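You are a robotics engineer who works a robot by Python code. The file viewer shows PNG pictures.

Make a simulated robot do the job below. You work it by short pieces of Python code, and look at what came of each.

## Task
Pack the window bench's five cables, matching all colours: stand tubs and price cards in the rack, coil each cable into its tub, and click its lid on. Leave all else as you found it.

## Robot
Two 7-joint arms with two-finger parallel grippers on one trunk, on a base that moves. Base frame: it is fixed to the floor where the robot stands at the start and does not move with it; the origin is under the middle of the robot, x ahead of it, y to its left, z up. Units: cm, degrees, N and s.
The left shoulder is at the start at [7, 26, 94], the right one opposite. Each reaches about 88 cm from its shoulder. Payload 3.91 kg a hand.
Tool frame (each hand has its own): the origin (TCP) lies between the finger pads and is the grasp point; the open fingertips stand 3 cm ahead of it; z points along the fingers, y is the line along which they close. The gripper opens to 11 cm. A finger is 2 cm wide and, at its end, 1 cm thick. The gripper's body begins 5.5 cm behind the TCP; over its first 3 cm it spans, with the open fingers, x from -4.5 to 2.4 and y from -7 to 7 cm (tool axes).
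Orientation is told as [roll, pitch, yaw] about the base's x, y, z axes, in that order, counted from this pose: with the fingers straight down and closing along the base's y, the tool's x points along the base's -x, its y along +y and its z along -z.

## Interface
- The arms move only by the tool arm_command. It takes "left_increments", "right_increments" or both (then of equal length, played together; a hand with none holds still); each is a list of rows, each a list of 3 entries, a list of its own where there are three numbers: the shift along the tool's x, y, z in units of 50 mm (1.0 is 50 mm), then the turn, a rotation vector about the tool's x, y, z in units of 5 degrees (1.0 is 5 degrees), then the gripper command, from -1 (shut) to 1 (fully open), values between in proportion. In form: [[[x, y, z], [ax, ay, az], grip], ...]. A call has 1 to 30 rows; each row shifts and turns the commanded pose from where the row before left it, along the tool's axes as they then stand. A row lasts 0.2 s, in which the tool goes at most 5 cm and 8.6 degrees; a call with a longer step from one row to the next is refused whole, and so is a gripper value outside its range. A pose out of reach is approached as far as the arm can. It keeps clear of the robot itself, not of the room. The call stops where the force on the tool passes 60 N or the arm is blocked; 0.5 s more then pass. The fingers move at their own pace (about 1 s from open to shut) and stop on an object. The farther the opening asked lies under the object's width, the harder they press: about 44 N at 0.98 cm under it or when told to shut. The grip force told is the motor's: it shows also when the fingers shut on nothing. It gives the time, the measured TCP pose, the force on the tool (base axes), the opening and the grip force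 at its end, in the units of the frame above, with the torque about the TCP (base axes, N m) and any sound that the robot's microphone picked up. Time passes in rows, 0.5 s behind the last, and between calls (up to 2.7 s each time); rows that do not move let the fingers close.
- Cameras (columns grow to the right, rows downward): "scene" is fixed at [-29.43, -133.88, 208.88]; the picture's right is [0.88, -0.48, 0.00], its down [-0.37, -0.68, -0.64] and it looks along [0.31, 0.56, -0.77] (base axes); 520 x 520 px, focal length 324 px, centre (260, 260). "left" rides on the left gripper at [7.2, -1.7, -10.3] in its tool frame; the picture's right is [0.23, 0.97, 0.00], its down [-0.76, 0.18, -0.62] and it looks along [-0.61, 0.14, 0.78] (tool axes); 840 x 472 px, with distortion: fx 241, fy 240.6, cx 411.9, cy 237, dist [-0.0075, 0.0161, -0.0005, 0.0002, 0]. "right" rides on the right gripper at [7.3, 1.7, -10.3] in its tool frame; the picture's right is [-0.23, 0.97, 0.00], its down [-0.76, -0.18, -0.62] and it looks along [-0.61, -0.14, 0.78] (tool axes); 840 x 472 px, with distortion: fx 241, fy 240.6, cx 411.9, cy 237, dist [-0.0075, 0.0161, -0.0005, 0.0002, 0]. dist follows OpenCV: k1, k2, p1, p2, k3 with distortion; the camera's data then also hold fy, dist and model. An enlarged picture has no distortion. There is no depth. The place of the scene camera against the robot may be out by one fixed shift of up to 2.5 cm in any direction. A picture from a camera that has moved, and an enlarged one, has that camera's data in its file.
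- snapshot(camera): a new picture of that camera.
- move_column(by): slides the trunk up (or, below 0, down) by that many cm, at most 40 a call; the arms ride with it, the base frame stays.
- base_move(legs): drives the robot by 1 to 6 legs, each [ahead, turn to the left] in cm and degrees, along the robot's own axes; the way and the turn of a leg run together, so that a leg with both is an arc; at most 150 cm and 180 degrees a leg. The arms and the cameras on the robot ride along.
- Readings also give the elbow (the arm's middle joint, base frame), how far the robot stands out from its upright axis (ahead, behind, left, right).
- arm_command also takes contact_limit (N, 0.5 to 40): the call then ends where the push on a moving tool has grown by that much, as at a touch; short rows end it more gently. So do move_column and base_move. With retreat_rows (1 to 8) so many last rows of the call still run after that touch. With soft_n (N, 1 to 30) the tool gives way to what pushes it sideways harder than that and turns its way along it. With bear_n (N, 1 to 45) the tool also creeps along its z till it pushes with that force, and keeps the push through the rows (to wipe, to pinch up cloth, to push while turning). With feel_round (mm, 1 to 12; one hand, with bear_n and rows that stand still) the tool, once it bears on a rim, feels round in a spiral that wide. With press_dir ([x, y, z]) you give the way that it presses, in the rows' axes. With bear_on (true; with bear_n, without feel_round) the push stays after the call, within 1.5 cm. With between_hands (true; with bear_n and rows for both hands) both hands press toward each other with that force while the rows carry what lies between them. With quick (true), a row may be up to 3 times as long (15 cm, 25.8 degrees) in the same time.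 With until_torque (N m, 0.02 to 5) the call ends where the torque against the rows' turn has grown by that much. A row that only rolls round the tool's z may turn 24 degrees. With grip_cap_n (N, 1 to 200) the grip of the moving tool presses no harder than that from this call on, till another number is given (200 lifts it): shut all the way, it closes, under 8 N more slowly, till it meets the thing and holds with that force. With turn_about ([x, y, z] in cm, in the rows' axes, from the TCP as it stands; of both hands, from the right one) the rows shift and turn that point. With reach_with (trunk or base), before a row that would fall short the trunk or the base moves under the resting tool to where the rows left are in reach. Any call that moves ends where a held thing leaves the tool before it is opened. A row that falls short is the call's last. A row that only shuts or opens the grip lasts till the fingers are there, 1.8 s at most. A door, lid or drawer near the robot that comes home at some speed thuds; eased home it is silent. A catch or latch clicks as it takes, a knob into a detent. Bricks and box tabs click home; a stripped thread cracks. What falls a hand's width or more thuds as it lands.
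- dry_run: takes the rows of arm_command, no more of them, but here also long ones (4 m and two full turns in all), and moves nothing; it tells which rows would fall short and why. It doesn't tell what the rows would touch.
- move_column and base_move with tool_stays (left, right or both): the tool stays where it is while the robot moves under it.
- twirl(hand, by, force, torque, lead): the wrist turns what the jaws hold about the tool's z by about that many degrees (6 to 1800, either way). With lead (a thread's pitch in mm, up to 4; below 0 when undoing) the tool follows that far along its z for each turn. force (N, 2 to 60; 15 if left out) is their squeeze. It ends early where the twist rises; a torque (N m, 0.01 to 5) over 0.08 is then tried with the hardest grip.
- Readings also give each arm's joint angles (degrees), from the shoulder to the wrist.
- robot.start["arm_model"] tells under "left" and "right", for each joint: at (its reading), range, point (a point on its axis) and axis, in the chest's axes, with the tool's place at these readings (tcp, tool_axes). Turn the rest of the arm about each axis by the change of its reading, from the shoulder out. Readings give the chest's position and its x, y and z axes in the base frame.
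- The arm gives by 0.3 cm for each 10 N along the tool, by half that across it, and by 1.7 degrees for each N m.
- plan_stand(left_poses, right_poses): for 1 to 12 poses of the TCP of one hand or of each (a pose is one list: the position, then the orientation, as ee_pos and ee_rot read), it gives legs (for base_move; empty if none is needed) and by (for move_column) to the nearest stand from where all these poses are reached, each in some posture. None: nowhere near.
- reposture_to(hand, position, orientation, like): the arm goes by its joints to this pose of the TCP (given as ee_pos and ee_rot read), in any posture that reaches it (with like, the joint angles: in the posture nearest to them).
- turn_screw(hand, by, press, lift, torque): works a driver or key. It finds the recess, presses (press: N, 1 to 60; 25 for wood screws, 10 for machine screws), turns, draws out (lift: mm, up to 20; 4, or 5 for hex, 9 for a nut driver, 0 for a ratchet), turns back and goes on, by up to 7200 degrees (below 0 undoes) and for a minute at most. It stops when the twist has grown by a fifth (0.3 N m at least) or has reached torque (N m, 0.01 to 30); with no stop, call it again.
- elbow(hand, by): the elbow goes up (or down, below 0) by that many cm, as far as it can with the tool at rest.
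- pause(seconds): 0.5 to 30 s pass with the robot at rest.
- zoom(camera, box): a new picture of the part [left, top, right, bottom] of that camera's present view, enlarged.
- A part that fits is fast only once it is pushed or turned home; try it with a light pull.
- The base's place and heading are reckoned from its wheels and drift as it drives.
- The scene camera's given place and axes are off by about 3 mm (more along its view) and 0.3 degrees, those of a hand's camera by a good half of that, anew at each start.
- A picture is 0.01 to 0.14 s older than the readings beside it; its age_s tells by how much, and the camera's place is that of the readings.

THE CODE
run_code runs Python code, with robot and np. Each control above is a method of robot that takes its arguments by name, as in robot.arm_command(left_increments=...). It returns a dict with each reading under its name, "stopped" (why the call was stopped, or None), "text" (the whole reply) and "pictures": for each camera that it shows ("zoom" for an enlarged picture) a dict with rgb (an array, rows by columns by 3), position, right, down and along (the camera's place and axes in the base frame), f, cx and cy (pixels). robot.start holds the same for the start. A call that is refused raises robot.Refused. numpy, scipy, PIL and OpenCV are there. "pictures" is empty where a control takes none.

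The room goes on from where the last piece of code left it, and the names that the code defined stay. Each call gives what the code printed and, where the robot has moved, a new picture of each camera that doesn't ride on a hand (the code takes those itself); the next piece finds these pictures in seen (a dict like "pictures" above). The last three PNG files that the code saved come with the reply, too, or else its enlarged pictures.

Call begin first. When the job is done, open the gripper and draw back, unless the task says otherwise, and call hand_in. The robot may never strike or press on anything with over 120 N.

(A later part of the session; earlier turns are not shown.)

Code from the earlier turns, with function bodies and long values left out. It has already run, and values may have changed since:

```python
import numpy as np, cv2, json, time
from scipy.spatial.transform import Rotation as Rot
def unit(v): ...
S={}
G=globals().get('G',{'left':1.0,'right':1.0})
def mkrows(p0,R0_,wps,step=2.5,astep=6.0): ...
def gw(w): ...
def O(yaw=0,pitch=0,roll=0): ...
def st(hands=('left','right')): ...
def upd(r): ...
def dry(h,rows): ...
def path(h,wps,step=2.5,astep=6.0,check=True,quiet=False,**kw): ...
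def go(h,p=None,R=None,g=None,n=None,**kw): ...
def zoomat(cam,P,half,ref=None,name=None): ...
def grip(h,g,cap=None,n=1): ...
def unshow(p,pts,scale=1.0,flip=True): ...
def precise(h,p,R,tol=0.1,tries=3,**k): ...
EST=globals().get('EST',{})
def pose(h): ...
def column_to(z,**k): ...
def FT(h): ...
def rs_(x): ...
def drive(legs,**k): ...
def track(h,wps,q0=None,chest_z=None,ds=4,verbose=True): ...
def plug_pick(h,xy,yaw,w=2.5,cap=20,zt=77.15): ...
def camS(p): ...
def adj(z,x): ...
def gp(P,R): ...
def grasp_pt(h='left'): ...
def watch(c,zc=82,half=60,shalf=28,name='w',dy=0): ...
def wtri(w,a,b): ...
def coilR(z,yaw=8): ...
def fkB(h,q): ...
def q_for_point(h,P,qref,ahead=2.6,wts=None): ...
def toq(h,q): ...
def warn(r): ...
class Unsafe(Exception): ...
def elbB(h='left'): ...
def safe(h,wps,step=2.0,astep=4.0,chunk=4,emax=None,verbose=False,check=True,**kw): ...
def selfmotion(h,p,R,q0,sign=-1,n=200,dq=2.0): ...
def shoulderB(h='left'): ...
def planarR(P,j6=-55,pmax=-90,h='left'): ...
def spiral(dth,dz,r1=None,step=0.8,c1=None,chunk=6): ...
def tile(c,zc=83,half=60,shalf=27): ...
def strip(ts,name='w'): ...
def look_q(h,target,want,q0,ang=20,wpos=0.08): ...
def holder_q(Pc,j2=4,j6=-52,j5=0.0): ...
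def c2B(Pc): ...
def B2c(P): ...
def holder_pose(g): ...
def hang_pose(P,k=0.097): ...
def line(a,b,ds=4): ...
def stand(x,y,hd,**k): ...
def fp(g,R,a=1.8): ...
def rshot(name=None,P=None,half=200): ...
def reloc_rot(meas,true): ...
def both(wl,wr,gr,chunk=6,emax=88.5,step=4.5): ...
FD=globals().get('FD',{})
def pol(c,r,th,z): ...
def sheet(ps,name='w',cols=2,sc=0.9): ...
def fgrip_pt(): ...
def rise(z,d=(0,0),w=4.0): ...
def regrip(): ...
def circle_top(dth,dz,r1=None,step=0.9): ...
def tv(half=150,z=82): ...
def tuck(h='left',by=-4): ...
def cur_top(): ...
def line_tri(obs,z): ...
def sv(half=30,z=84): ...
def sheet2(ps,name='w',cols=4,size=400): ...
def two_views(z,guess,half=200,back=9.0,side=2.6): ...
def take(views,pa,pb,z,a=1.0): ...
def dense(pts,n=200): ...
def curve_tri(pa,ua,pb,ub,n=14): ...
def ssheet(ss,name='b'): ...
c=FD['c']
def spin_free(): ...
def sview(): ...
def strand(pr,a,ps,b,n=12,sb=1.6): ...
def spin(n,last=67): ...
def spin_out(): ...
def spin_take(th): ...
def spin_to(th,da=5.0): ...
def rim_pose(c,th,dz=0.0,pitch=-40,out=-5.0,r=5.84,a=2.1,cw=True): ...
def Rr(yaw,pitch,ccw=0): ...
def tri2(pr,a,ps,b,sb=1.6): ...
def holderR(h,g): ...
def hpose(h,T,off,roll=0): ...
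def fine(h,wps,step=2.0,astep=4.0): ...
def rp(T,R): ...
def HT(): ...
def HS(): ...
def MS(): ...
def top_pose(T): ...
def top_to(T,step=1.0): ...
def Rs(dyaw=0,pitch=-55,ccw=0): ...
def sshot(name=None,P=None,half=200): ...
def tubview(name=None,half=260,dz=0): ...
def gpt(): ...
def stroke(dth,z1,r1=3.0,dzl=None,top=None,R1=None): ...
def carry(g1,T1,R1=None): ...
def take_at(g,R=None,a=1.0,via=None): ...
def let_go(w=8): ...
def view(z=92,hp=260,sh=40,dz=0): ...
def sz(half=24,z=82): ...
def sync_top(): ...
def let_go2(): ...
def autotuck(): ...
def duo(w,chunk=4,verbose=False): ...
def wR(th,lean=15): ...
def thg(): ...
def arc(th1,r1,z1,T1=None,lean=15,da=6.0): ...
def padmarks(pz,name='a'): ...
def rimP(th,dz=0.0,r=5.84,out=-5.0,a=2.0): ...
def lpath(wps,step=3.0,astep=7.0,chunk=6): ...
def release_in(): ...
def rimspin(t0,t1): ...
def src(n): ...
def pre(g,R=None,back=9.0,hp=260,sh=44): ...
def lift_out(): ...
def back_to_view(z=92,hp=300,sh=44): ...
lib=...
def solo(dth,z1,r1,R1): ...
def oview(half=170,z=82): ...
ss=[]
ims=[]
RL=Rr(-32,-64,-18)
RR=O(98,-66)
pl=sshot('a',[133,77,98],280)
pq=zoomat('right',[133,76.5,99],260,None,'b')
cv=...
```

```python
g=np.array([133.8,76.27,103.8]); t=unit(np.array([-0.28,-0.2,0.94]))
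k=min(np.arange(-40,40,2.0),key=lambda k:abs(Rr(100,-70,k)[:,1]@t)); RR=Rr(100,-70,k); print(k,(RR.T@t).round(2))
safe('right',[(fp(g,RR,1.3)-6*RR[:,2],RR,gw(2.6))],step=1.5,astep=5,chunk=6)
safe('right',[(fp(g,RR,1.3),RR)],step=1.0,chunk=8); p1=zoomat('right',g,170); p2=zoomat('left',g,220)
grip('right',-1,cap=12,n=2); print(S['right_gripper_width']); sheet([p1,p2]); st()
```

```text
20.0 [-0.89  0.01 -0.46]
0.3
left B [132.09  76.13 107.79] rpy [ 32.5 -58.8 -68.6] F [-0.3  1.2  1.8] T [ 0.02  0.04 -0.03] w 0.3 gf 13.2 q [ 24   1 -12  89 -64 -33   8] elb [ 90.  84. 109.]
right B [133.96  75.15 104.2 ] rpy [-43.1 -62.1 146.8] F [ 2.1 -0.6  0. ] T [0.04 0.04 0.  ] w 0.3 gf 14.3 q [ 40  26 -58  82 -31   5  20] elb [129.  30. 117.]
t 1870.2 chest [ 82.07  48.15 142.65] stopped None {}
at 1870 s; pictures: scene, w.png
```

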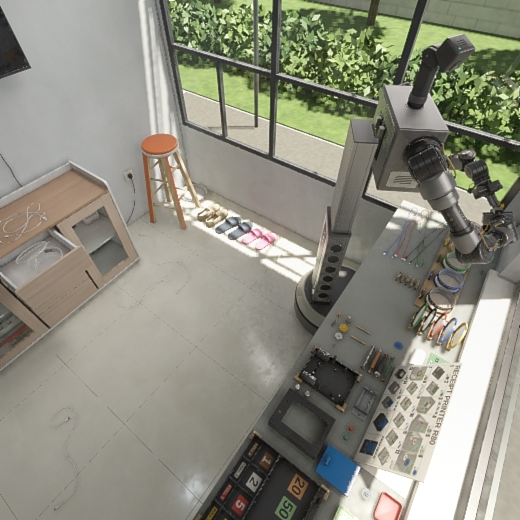

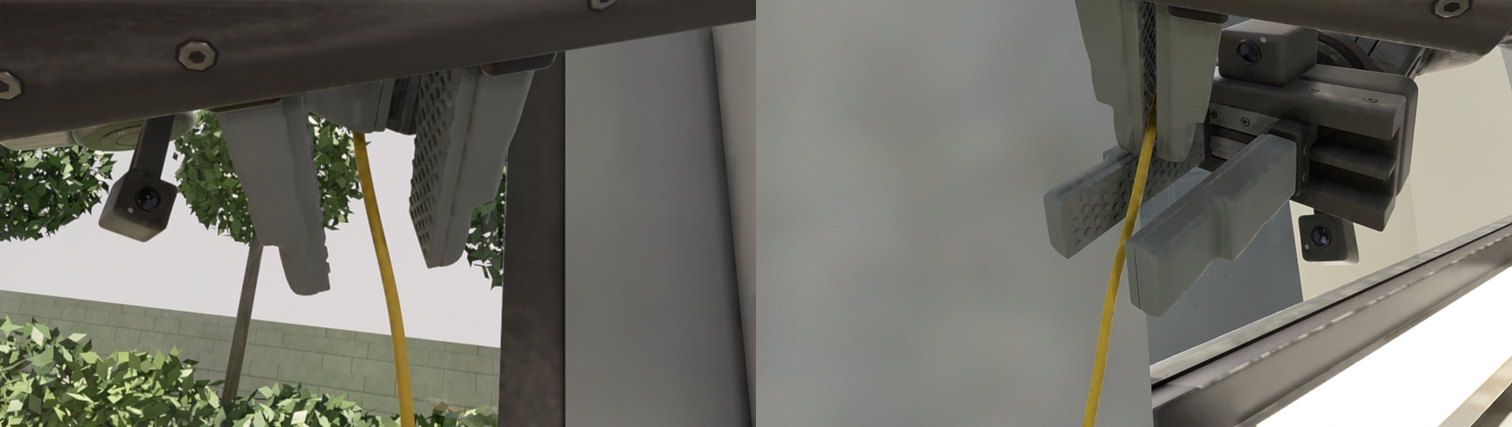

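```python
grip('left',gw(1.8),n=2); p,R=pose('left')
safe('left',[(p-4*R[:,2],R),(p-10*R[:,2],Rr(-22,-55,-10),gw(8)),([117.5,84,99],O(-14,-42),gw(9))],step=1.5,astep=5,chunk=5,emax=88.5); autotuck()
FD['HT']='left'; FD['a']=1.3
ss=[];ims=[oview(260,90)]
solo(-60,101.5,5.0,Rr(65,-62,5)); ss.append(sz(28,88)); ims.append(oview(260,88))
solo(-55,97.5,6.0,Rr(40,-56,-5)); ss.append(sz(28,88)); ims.append(oview(260,86))
ssheet(ss); sheet(ims)
```

```text
Traceback (most recent call last):
  File "code263", line 2, in <module>
    safe('left',[(p-4*R[:,2],R),(p-10*R[:,2],Rr(-22,-55,-10),gw(8)),([117.5,84,99],O(-14,-42),gw(9))],step=1.5,astep=5,chunk=5,emax=88.5); autotuck()
    ~~~~^^^^^^^^^^^^^^^^^^^^^^^^^^^^^^^^^^^^^^^^^^^^^^^^^^^^^^^^^^^^^^^^^^^^^^^^^^^^^^^^^^^^^^^^^^^^^^^^^^^^^^^^^^^^^^^^^^^^^^^^^^^^^^^^^
Unsafe: elbow at [ 87.3  88.7 109.7] q [24.1, 10.7, -14.2, 105.6, -70.2, -37.0, 33.2]
at 1873 s; pictures: scene
```

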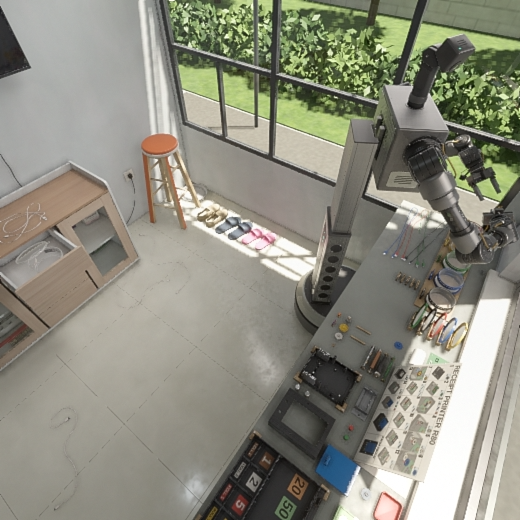

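```python
lib+='''
def mv(h,wps,step=2.5,astep=6.0,chunk=5):
    """straight moves with the elbows tucked when they stray"""
    g=G[h]; out=[]; p,R=pose(h)
    for w in wps:
        g=w[2] if len(w)>2 and w[2] is not None else g; P=np.array(w[0],float); R1=w[1]
        rv=Rot.from_matrix(R.T@R1).as_rotvec(); n=max(1,int(np.ceil(max(np.linalg.norm(P-p)/step,np.degrees(np.linalg.norm(rv))/astep))))
        out+=[(p+(P-p)*s,R@Rot.from_rotvec(rv*s).as_matrix(),g) for s in np.linspace(0,1,n+1)[1:]]; p,R=P,R1
    for i in range(0,len(out),chunk):
        r=path(h,out[i:i+chunk],step=4.5,astep=8.4,quiet=True)
        if warn(r) or r['stopped']: raise Unsafe(str(r['stopped']))
        autotuck()
'''
exec(lib[lib.rindex('def mv('):])
autotuck(); mv('left',[([118,82,99],O(-8,-42),gw(9))])
FD['HT']='left'; FD['a']=1.3
ss=[];ims=[oview(260,90)]
solo(-60,101.5,5.0,Rr(65,-62,5)); ss.append(sz(28,88)); ims.append(oview(260,88))
solo(-55,97.5,6.0,Rr(42,-56,-5)); ss.append(sz(28,88)); ims.append(oview(260,86))
ssheet(ss); sheet(ims)
```

```text
tuck left [ 87.3  88.7 109.7] -> [ 87.3  88.7 109.9] [ 24  11 -14 105 -70 -37  33]
  tuck left [ 87.3  88.7 109.9] -> [ 87.3  88.7 109.9] [ 24  11 -14 105 -70 -37  33]
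solo to th 291 z 101.5 elb [121.  25. 111.] F [-0.8 -0.2  0.5] [ 22  24 -51 102  -6 -39  33]
solo to th 237 z 97.5 elb [111.  32. 106.] F [-0.7  0.2  0.7] [ 12   8 -59 100  45 -51  10]
at 1883 s; pictures: scene, b.png, w.png
```

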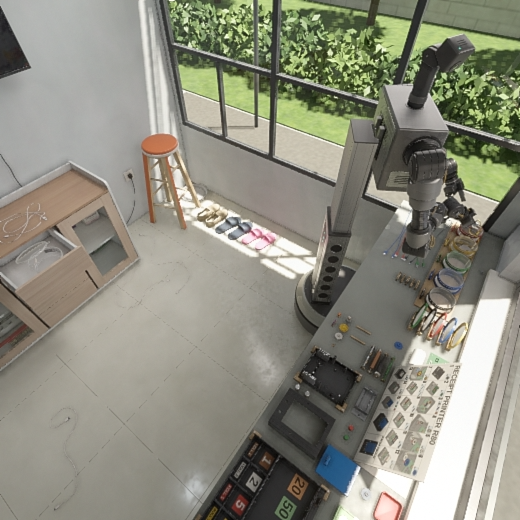

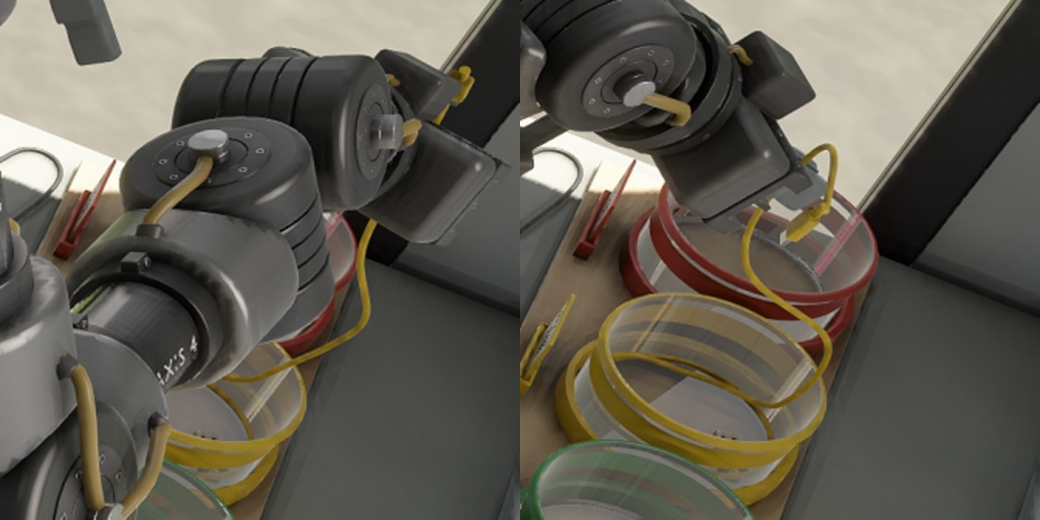

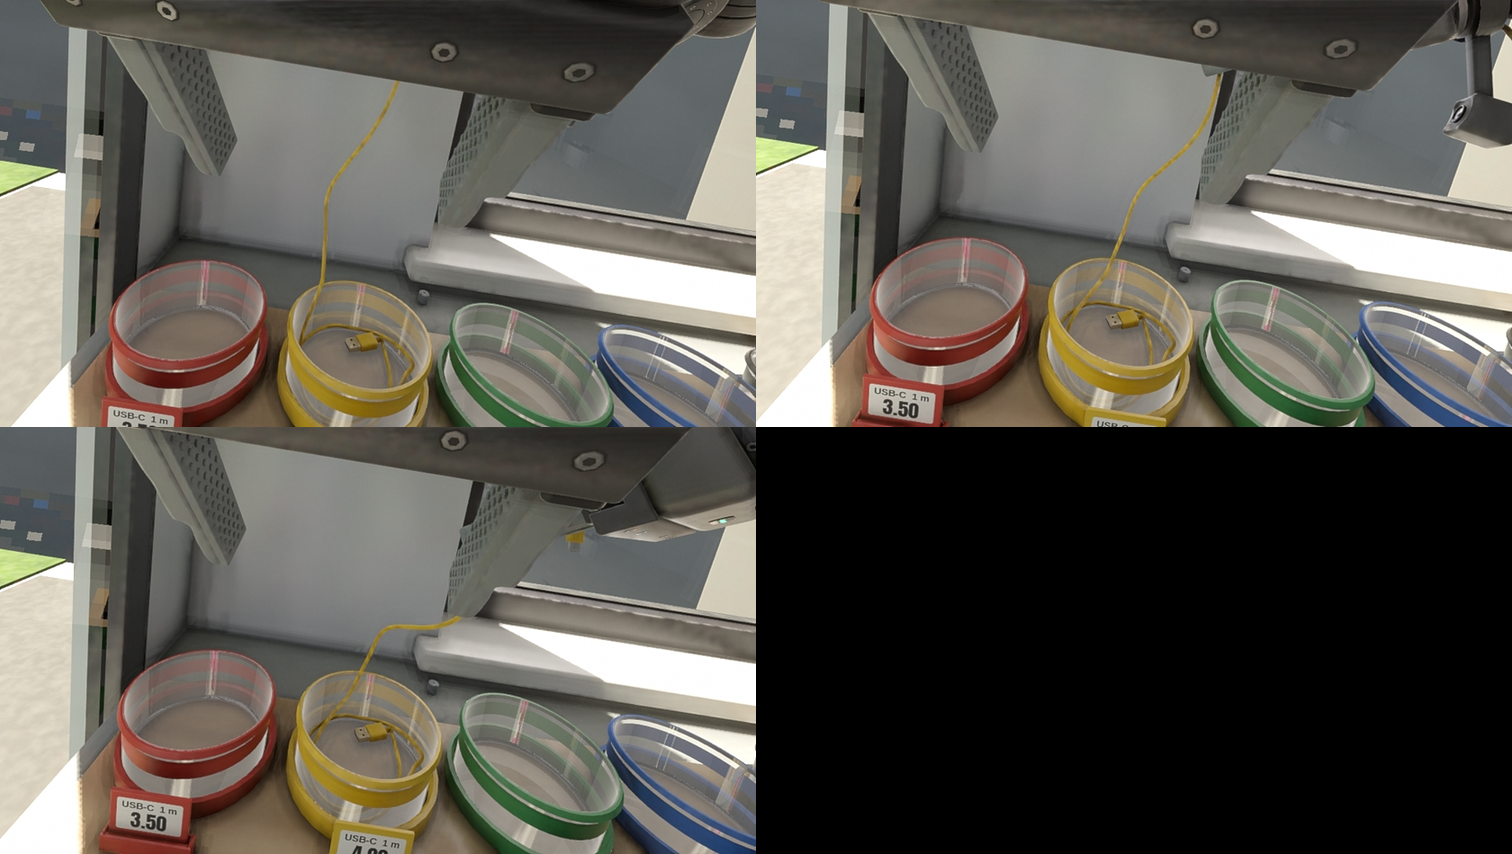

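```python
ss=[];ims=[]
solo(-20,93.5,6.5,Rr(32,-50,-25)); ss.append(sz(26,86)); ims+= [oview(240,84),tubview(dz=3,half=300)]
solo(-20,89.5,6.5,Rr(32,-42,-30)); ss.append(sz(26,86)); ims+= [oview(240,84),tubview(dz=2,half=300)]
ssheet(ss); sheet(ims)
```

```text
solo to th 216 z 93.5 elb [105.  38. 106.] F [0.6 0.  0.6] [  8  -5 -54  88  56 -47  20]
solo to th 196 z 89.5 elb [106.  39. 106.] F [  1.1 -10.4   5.1] [ 11  -6 -54  81  47 -53  35]
at 1891 s; pictures: scene, b.png, w.png
```

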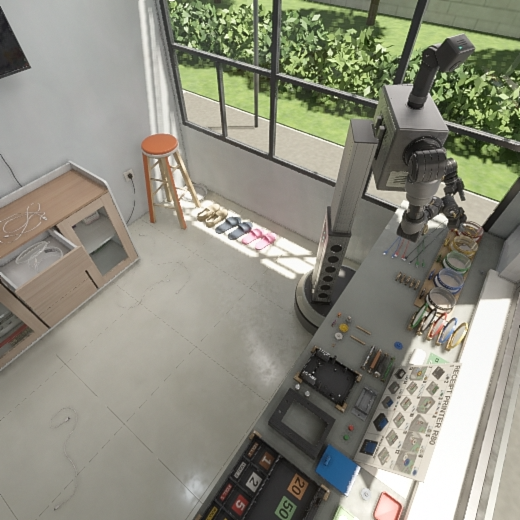

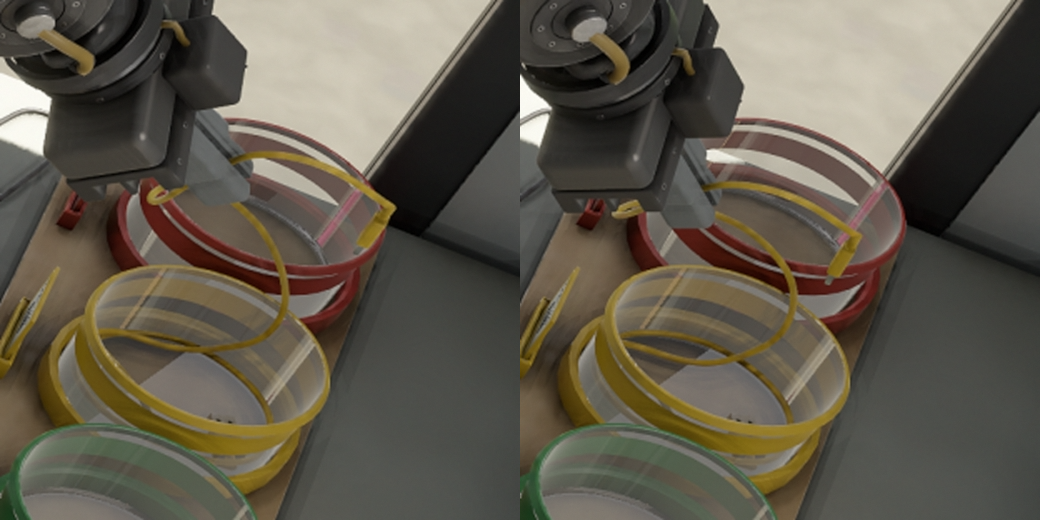

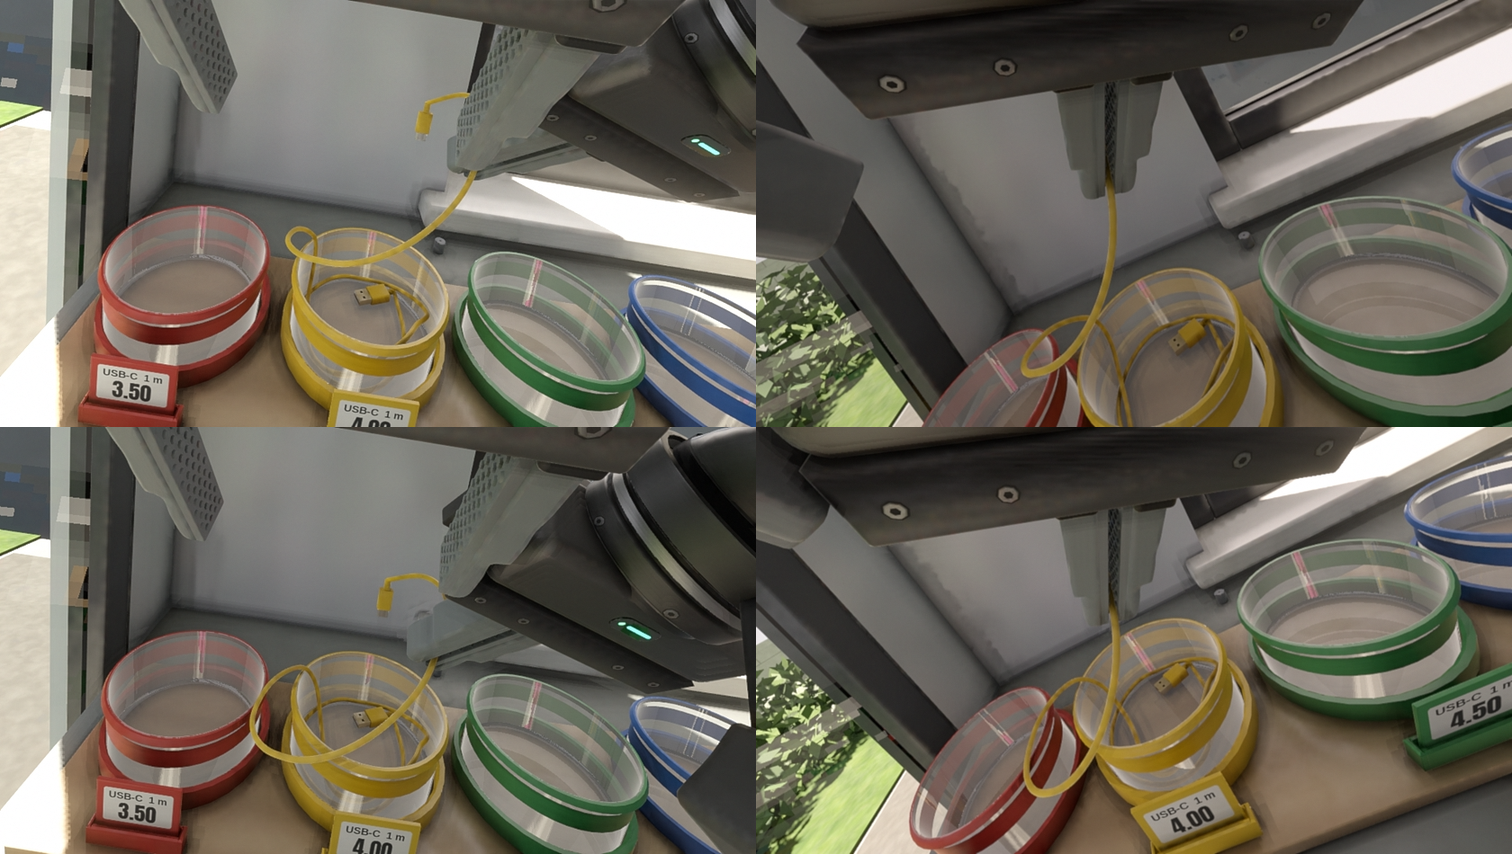

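```python
p,R=pose('left'); mv('left',[(p+[-2,2.5,1],R),([112,85,100],O(-12,-42))]); print(FT('right')[0].round(1))
solo(20,93.5,6.0,Rr(35,-50,-20)); solo(25,98,5.5,Rr(45,-56,-5)); solo(45,102.5,4.5,Rr(70,-60,10))
ss=[sz(26,86)];ims=[oview(220,86)]
solo(-10,100.5,4.5,Rr(88,-42,52)); ss.append(sz(26,86)); ims.append(oview(220,86))
solo(-35,96.0,4.5,Rr(85,-34,55)); ss.append(sz(26,86)); ims+=[oview(220,86),tubview(dz=3,half=300)]
ssheet(ss); sheet(ims)
```

```text
tuck left [ 73.6  88.9 107.8] -> [ 74.5  86.3 107.2] [  4  17  -5 118 -76 -49  55]
  tuck left [ 74.5  86.3 107.2] -> [ 74.5  86.3 107.2] [  4  17  -5 118 -76 -49  55]
[0.4 0.  0.9]
  tuck left [ 74.5  86.3 107.2] -> [ 74.5  86.3 107.2] [  4  17  -5 118 -76 -49  55]
  tuck left [ 74.5  86.3 107.2] -> [ 74.5  86.3 107.2] [  4  17  -5 118 -76 -49  55]
solo to th 217 z 93.5 elb [109.  36. 106.] F [-0.7 -0.2  0.5] [ 13   0 -62  89  54 -53  24]
  tuck left [ 74.5  86.3 107.2] -> [ 74.5  86.3 107.2] [  4  17  -5 118 -76 -49  55]
  tuck left [ 74.5  86.3 107.2] -> [ 74.5  86.3 107.2] [  4  17  -5 118 -76 -49  55]
solo to th 242 z 98 elb [115.  31. 107.] F [-0.2 -0.  -0.1] [ 17  12 -64 100  40 -54  18]
  tuck left [ 74.5  86.3 107.2] -> [ 74.5  86.3 107.2] [  4  17  -5 118 -76 -49  55]
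  tuck left [ 74.5  86.3 107.2] -> [ 74.5  86.3 107.2] [  4  17  -5 118 -76 -49  55]
  tuck left [ 74.5  86.3 107.2] -> [ 74.5  86.3 107.2] [  4  17  -5 118 -76 -49  55]
  tuck left [ 74.5  86.3 107.2] -> [ 74.5  86.3 107.2] [  4  17  -5 118 -76 -49  55]
solo to th 287 z 102.5 elb [124.  25. 113.] F [0.4 0.  0. ] [ 28  27 -56 103 -13 -38  37]
  tuck left [ 74.6  86.6 106.6] -> [ 74.6  86.6 106.6] [  4  17  -5 118 -76 -49  55]
  tuck left [ 74.6  86.6 106.6] -> [ 74.6  86.6 106.6] [  4  17  -5 118 -76 -49  55]
  tuck left [ 74.6  86.6 106.6] -> [ 74.6  86.6 106.6] [  4  17  -5 118 -76 -49  55]
  tuck left [ 74.6  86.6 106.6] -> [ 74.6  86.6 106.6] [  4  17  -5 118 -76 -49  55]
  tuck left [ 74.6  86.6 106.6] -> [ 74.6  86.6 106.6] [  4  17  -5 118 -76 -49  55]
  tuck left [ 74.6  86.6 106.6] -> [ 74.6  86.6 106.6] [  4  17  -5 118 -76 -49  55]
solo to th 277 z 100.5 elb [132.  29. 121.] F [-0.   0.1  0.3] [ 50  28 -70  94 -43 -26  15]
  tuck left [ 74.6  86.6 106.6] -> [ 74.6  86.6 106.6] [  4  17  -5 118 -76 -49  55]
  tuck left [ 74.6  86.6 106.6] -> [ 74.6  86.6 106.6] [  4  17  -5 118 -76 -49  55]
solo to th 242 z 96.0 elb [131.  33. 120.] F [ 0.7  0.8 -1. ] [ 49  22 -73  90 -47 -34  17]
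at 1916 s; pictures: scene, b.png, w.png
```

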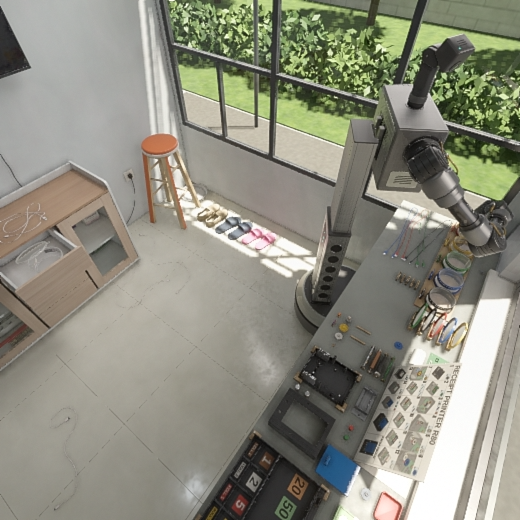

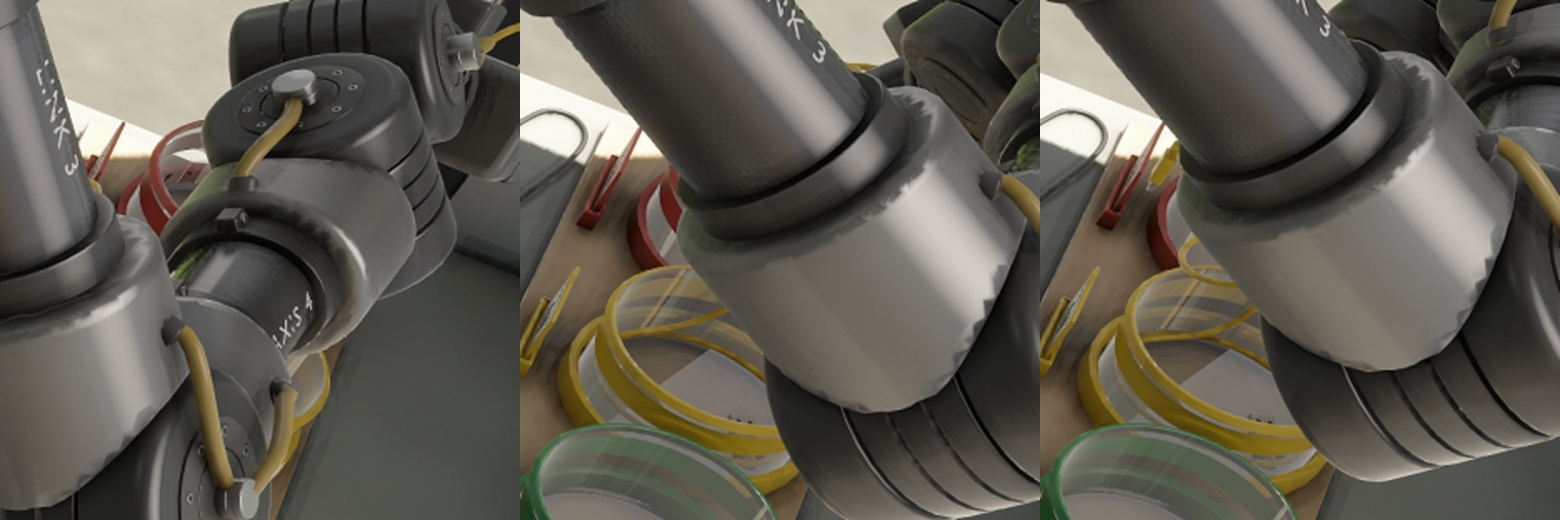

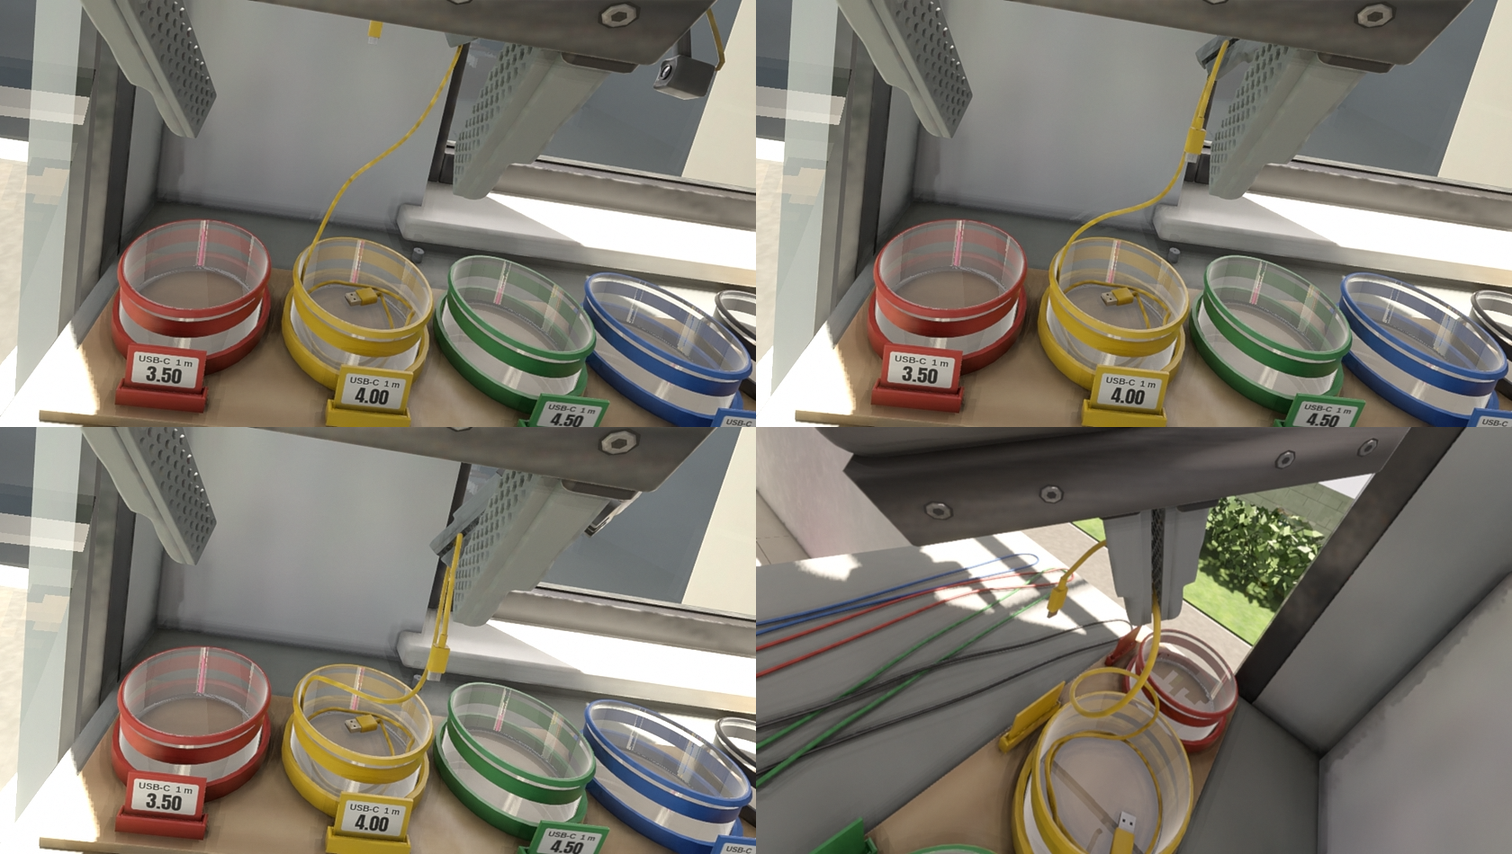

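```python
lib+='''
def autotuck():
    for i in range(2):
        e=elbB()[1]
        if e>85.5 and abs(e-FD.get('stuck',0))>0.5:
            EST.pop('left',None); warn(upd(robot.elbow(hand='left',by=-2.5)))
            if elbB()[1]>e-0.3: FD['stuck']=elbB()[1]
    if elbB()[1]>89.8: raise Unsafe('left elbow %s'%elbB())
    if elbB('right')[0]>133: tuck('right',-2.5)
def rimQ(th,dz=0.0,dr=0.0,pitch=-38,out=-5.0,a=2.0,m=-1):
    c=FD['c']; R=O(th+90*m,pitch); t=np.array([-np.sin(np.radians(th)),np.cos(np.radians(th)),0])
    R=Rot.from_rotvec(t*np.radians(out)).as_matrix()@R
    return pol(c,5.84+dr,th,79.9+dz)-a*R[:,2],R
def topz(the,xy,L=24.0):
    e=pol(FD['c'],5.0,the,80); return np.r_[xy,80+np.sqrt(L*L-np.sum((e[:2]-xy)**2))]
'''
exec(lib[lib.rindex('def autotuck('):])
solo(35,100.5,4.5,Rr(88,-42,50)); RH=Rr(75,-64,5); Cxy=np.array([135.0,73.0])
mv('right',[(fp(topz(45,Cxy),RH,1.3),RH)],step=1,astep=4); tuck('right',-4)
mv('left',[([120,83,92],O(-3,-40),gw(1.8)),rimQ(90,dz=4.5,dr=3)]); st()
for th in (45,60,120,130): 
    print(th,dry('left',mkrows(*pose('left'),[(*rimQ(th),gw(1.8))],3,8))[1][:200])
sheet([zoomat('left',np.r_[c,80],300),zoomat('right',np.r_[c,84],300)]); ssheet([sz(26,86)])
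```

```text
solo to th 276 z 100.5 elb [132.  30. 121.] F [ 0.4  0.  -0.3] [ 49  28 -68  95 -44 -28  16]
  tuck right [124.8  25.1 113.4] -> [120.7  26.6 110. ] [ 21  21 -37  98 -27 -28  31]
left B [130.86  85.27  85.96] rpy [  6.4 -37.9  -4. ] F [-1.1 -0.1 -0.2] T [-0.03  0.04  0.03] w 1.76 gf 0.1 q [ 21   2 -29  65 -10 -43   8] elb [ 89.  83. 109.]
right B [134.62  71.87 103.41] rpy [-10.2 -63.6  86.6] F [-0.5  0.3  0.7] T [-0.03 -0.01 -0.02] w 0.3 gf 13.8 q [ 21  21 -37  98 -27 -29  31] elb [120.  28. 110.]
t 1929.5 chest [ 82.1   47.95 142.53] stopped None {}
45 left hand would fall short: row 5, 6 (row 5: the arm is stretched; short by 0.5 cm and 3.0 degrees; the last pose is in reach with the trunk moved by -15.0 cm; with reach_with the robot looks for a pl
60 every row is in reach
120 every row is in reach
130 every row is in reach
at 1932 s; pictures: scene, w.png, b.png
```

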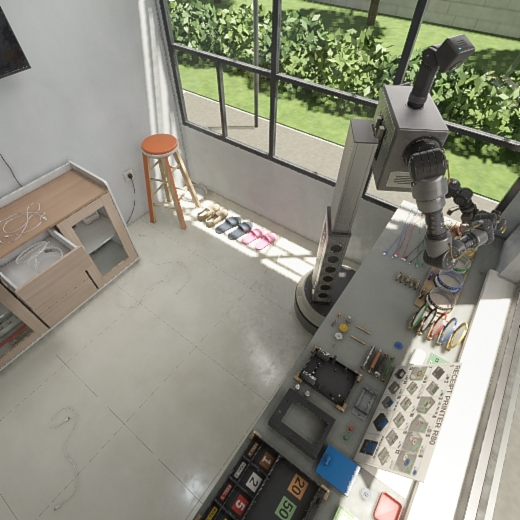

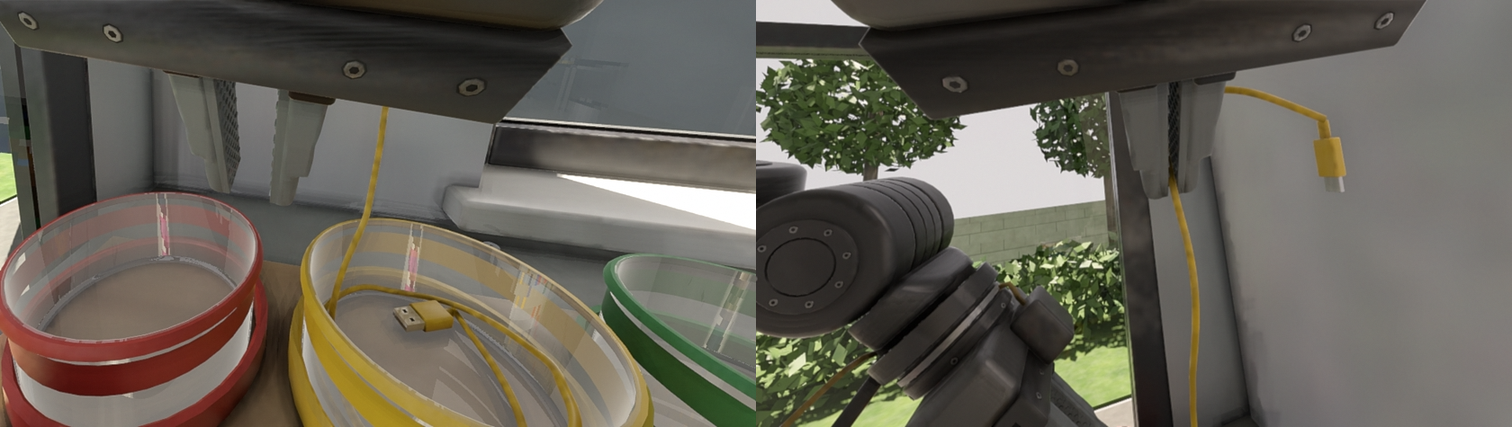

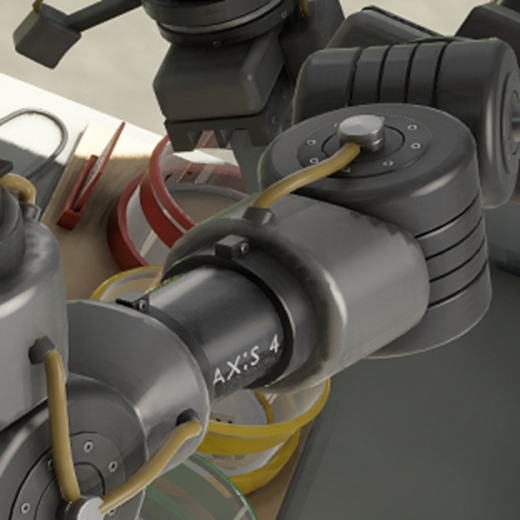

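```python
lib+='''
def qspin(t0,t1,pitch=-36,h='left',m=-1):
    Q=lambda t,**k: rimQ(t,pitch=pitch,m=m,**k)
    mv(h,[(*Q(t0,dz=4.0,dr=3),gw(1.4)),Q(t0,dz=2.2,dr=1.5),Q(t0,dz=2.0)],step=1.5,astep=6)
    precise(h,*Q(t0,dz=2.0)); go(h,*Q(t0),step=0.6,quiet=True); F=FT(h)[0]
    if np.linalg.norm(F)>4: go(h,*Q(t0,dz=2.4)); raise Unsafe('landed %s'%F)
    grip(h,gw(0.15),cap=10,n=2); w=S[h+'_gripper_width']; a=zoomat(h,np.r_[FD['c'],79],290)
    mv(h,[Q(t) for t in np.linspace(t0,t1,int(abs(t1-t0)/5)+2)[1:]],step=4,astep=8,chunk=8); F=FT(h)[0]
    grip(h,gw(1.4),n=1); mv(h,[Q(t1,dz=2.2),Q(t1,dz=4.0,dr=3)],step=1.2); print('spin',t0,t1,'w',w,'F',F.round(1))
    return [a,zoomat(h,np.r_[FD['c'],79],290)]
'''
exec(lib[lib.rindex('def qspin('):])
column_to(138,tool_stays='both'); EST.clear()
ims=qspin(80,130); mv('right',[(fp(topz(87,Cxy,24.3),RH,1.3),RH)],step=1)
ims+=qspin(55,130); sheet(ims); st()
```

```text
spin 80 130 w 0.64 F [ 1.3 -2.2 -0.6]
spin 55 130 w 0.64 F [ 1.  -2.1  2.8]
left B [125.57  82.57  85.54] rpy [  6.2 -35.7  36.4] F [-1.   0.2  0.2] T [-0.05 -0.02 -0.04] w 1.37 gf 0.0 q [ 20  -2 -54  74  52 -66  10] elb [ 89.  79. 103.]
right B [134.76  71.85 103.16] rpy [-10.2 -63.5  86.2] F [-0.   0.2 -0.6] T [ 0.03 -0.03 -0.02] w 0.3 gf 13.9 q [ 23  22 -35 104 -32 -34  37] elb [122.  28. 106.]
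t 1961.7 chest [ 82.11  48.06 138.27] stopped None {}
at 1962 s; pictures: scene, w.png
```

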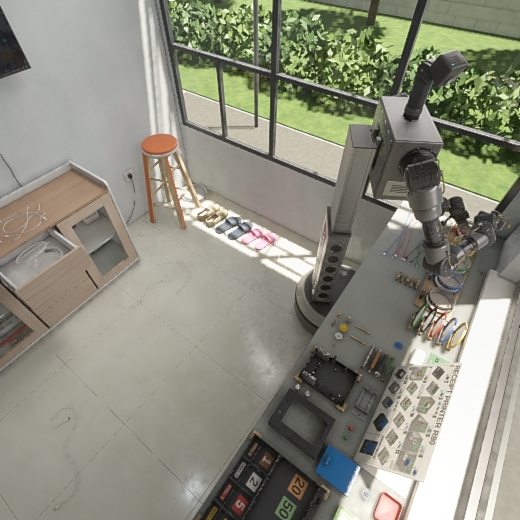

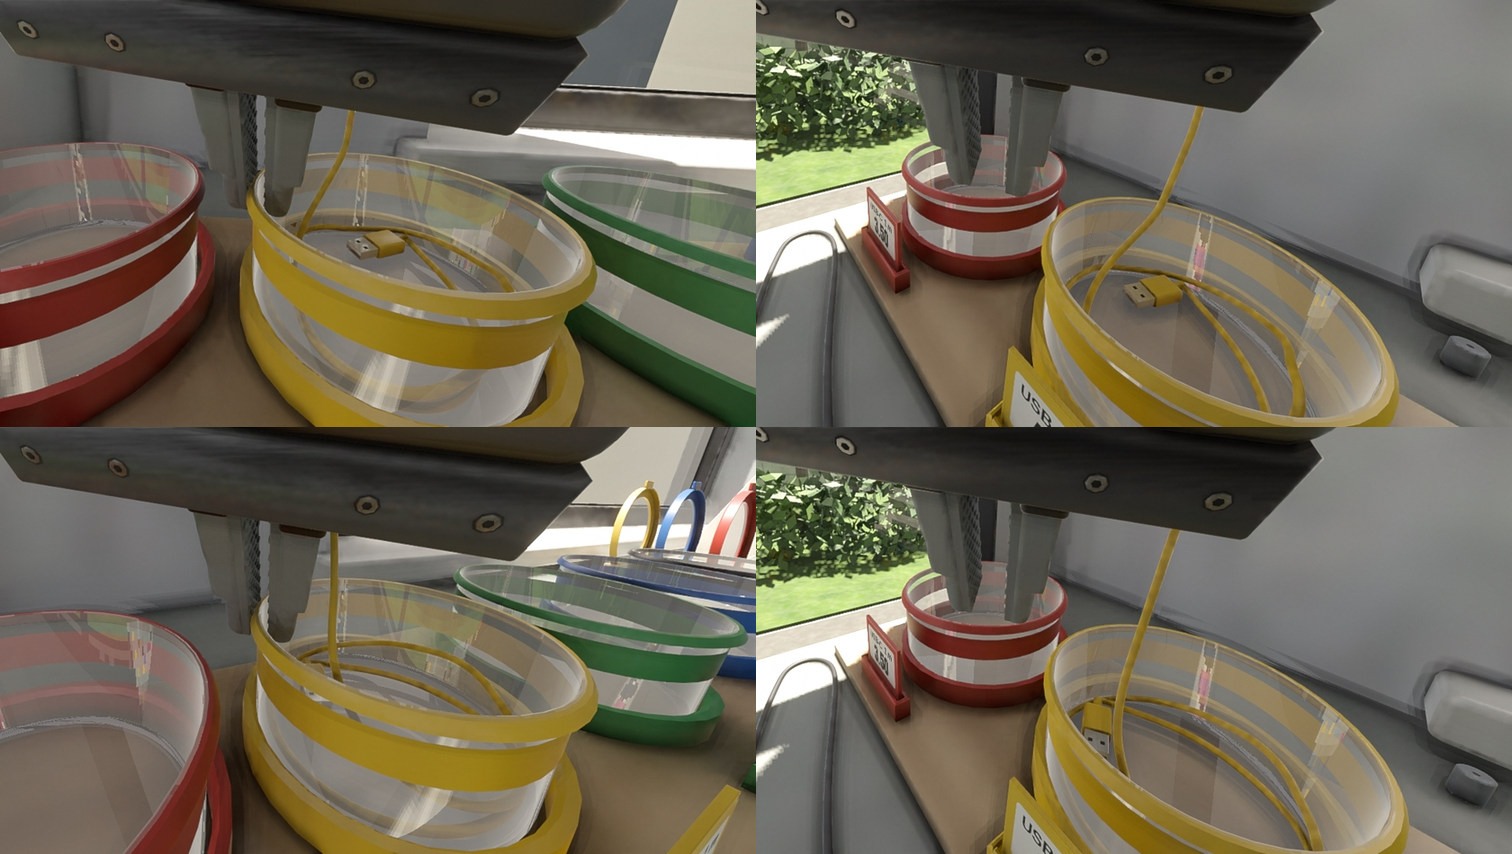

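```python
ims=[]; the=162
for i in range(3):
    mv('right',[(fp(topz(the+35,Cxy*0.5+np.array(c)*0.5,23.6),RH,1.3),RH)],step=1)
    ims+=qspin(55,130); the+=75
sheet(ims); st()
```

```text
spin 55 130 w 0.72 F [ 0.5 -0.   0. ]
spin 55 130 w 0.57 F [0.5 0.1 2.8]
spin 55 130 w 0.64 F [-0.6 -0.1  0.6]
left B [125.53  82.5   85.56] rpy [  6.  -35.8  36.4] F [ 0.4  0.  -0.3] T [ 0.02 -0.01 -0.01] w 1.37 gf 0.1 q [ 21   0 -56  76  50 -68  14] elb [ 89.  80. 103.]
right B [133.26  73.66 103.91] rpy [-10.2 -63.5  86.4] F [-0.7  0.4 -0.3] T [ 0.    0.01 -0.02] w 0.3 gf 14.4 q [ 24  19 -36 104 -32 -37  37] elb [122.  29. 106.]
t 2013.4 chest [ 82.09  48.07 138.2 ] stopped None {}
at 2013 s; pictures: scene, w.png
```

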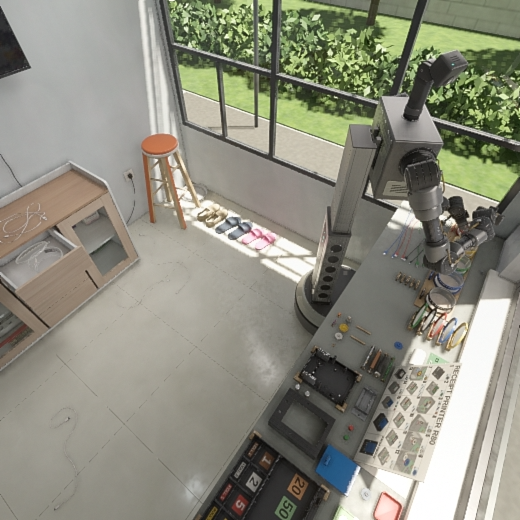

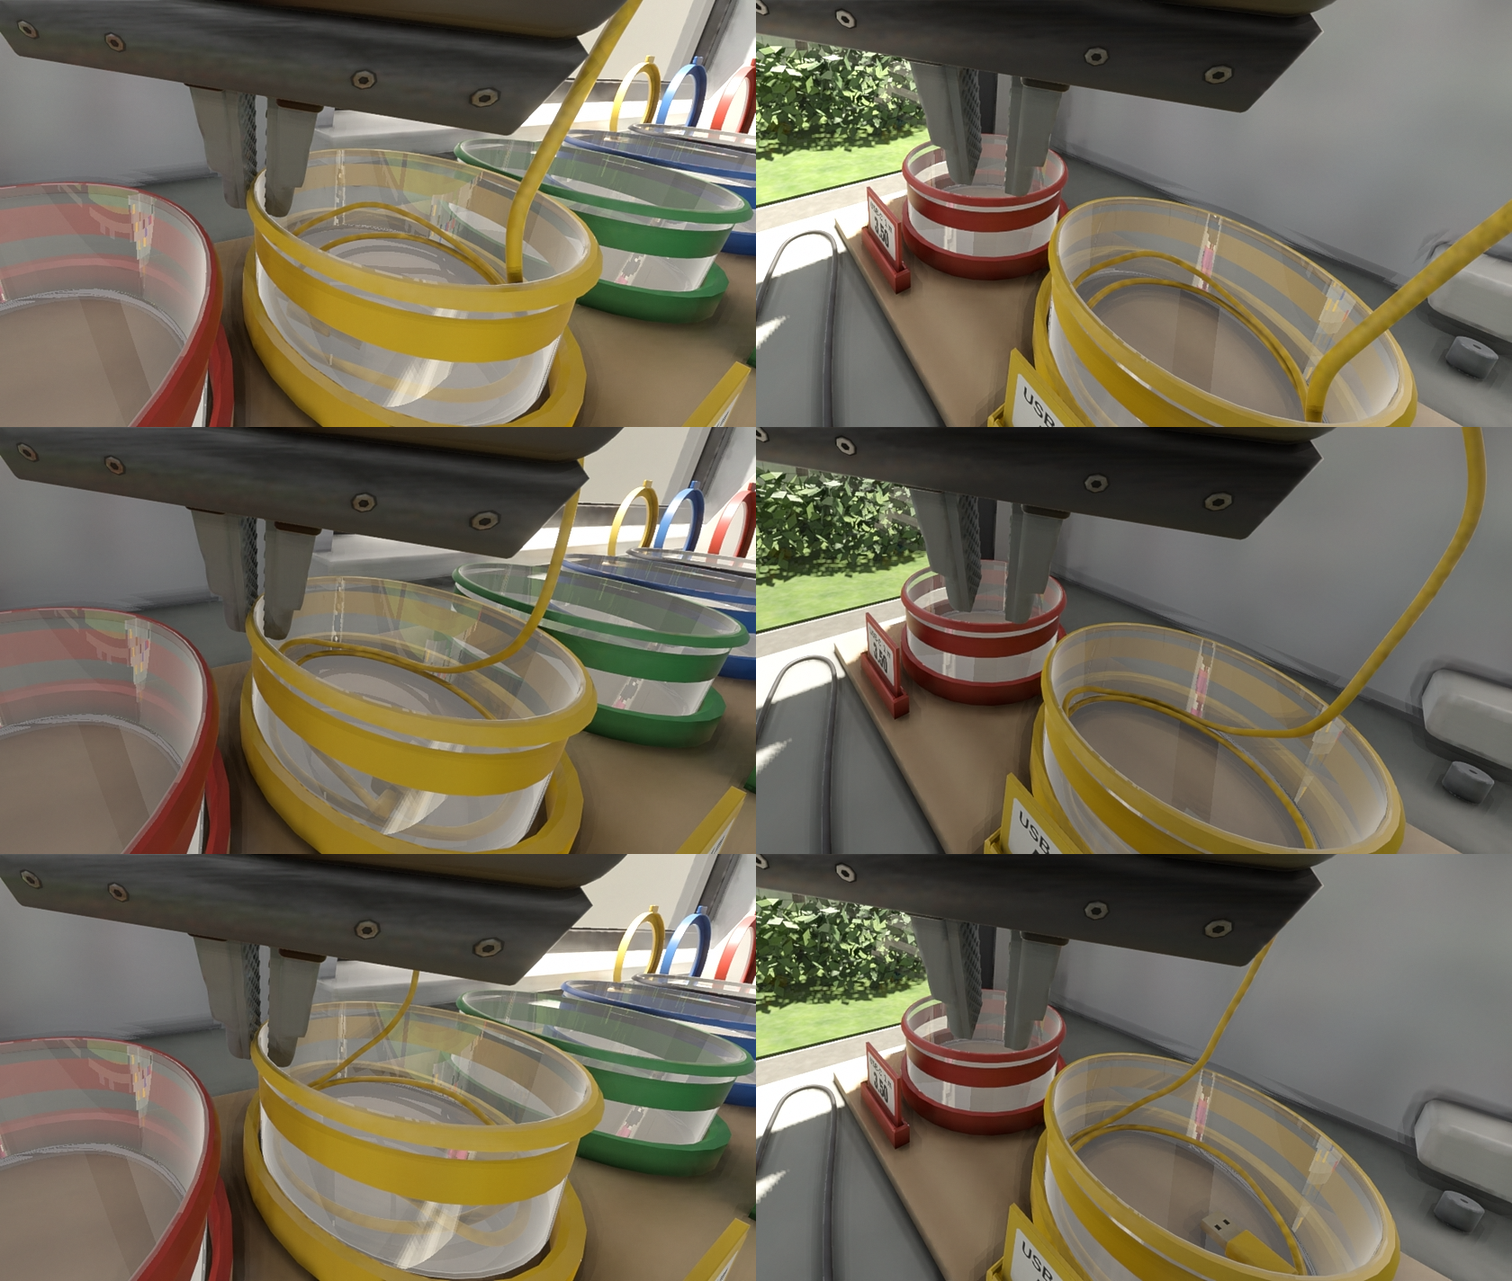

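```python
mv('left',[([119,84,92],O(5,-40),gw(9)),([112,84,99],O(-10,-42))])
ss=[];ims=[oview(200,85)]
print(thg())
solo(-25,101,4.0,Rr(80,-52,20)); ims.append(oview(200,85))
solo(-45,96.5,4.5,Rr(78,-38,40)); ss.append(sz(26,86)); ims+=[oview(200,85),tubview(dz=3,half=300)]
ssheet(ss); sheet(ims)
```

```text
-50.772299210893195
solo to th 284 z 101 elb [126.  29. 109.] F [ 0.   0.3 -0.4] [ 32  23 -41 103 -48 -38  37]
Traceback (most recent call last):
  File "code270", line 5, in <module>
    solo(-45,96.5,4.5,Rr(78,-38,40)); ss.append(sz(26,86)); ims+=[oview(200,85),tubview(dz=3,half=300)]
    ~~~~^^^^^^^^^^^^^^^^^^^^^^^^^^^^
Unsafe: left elbow [ 76.08  89.83 103.62]
at 2021 s; pictures: scene, 3341_zoom.png, 3345_zoom.png
```

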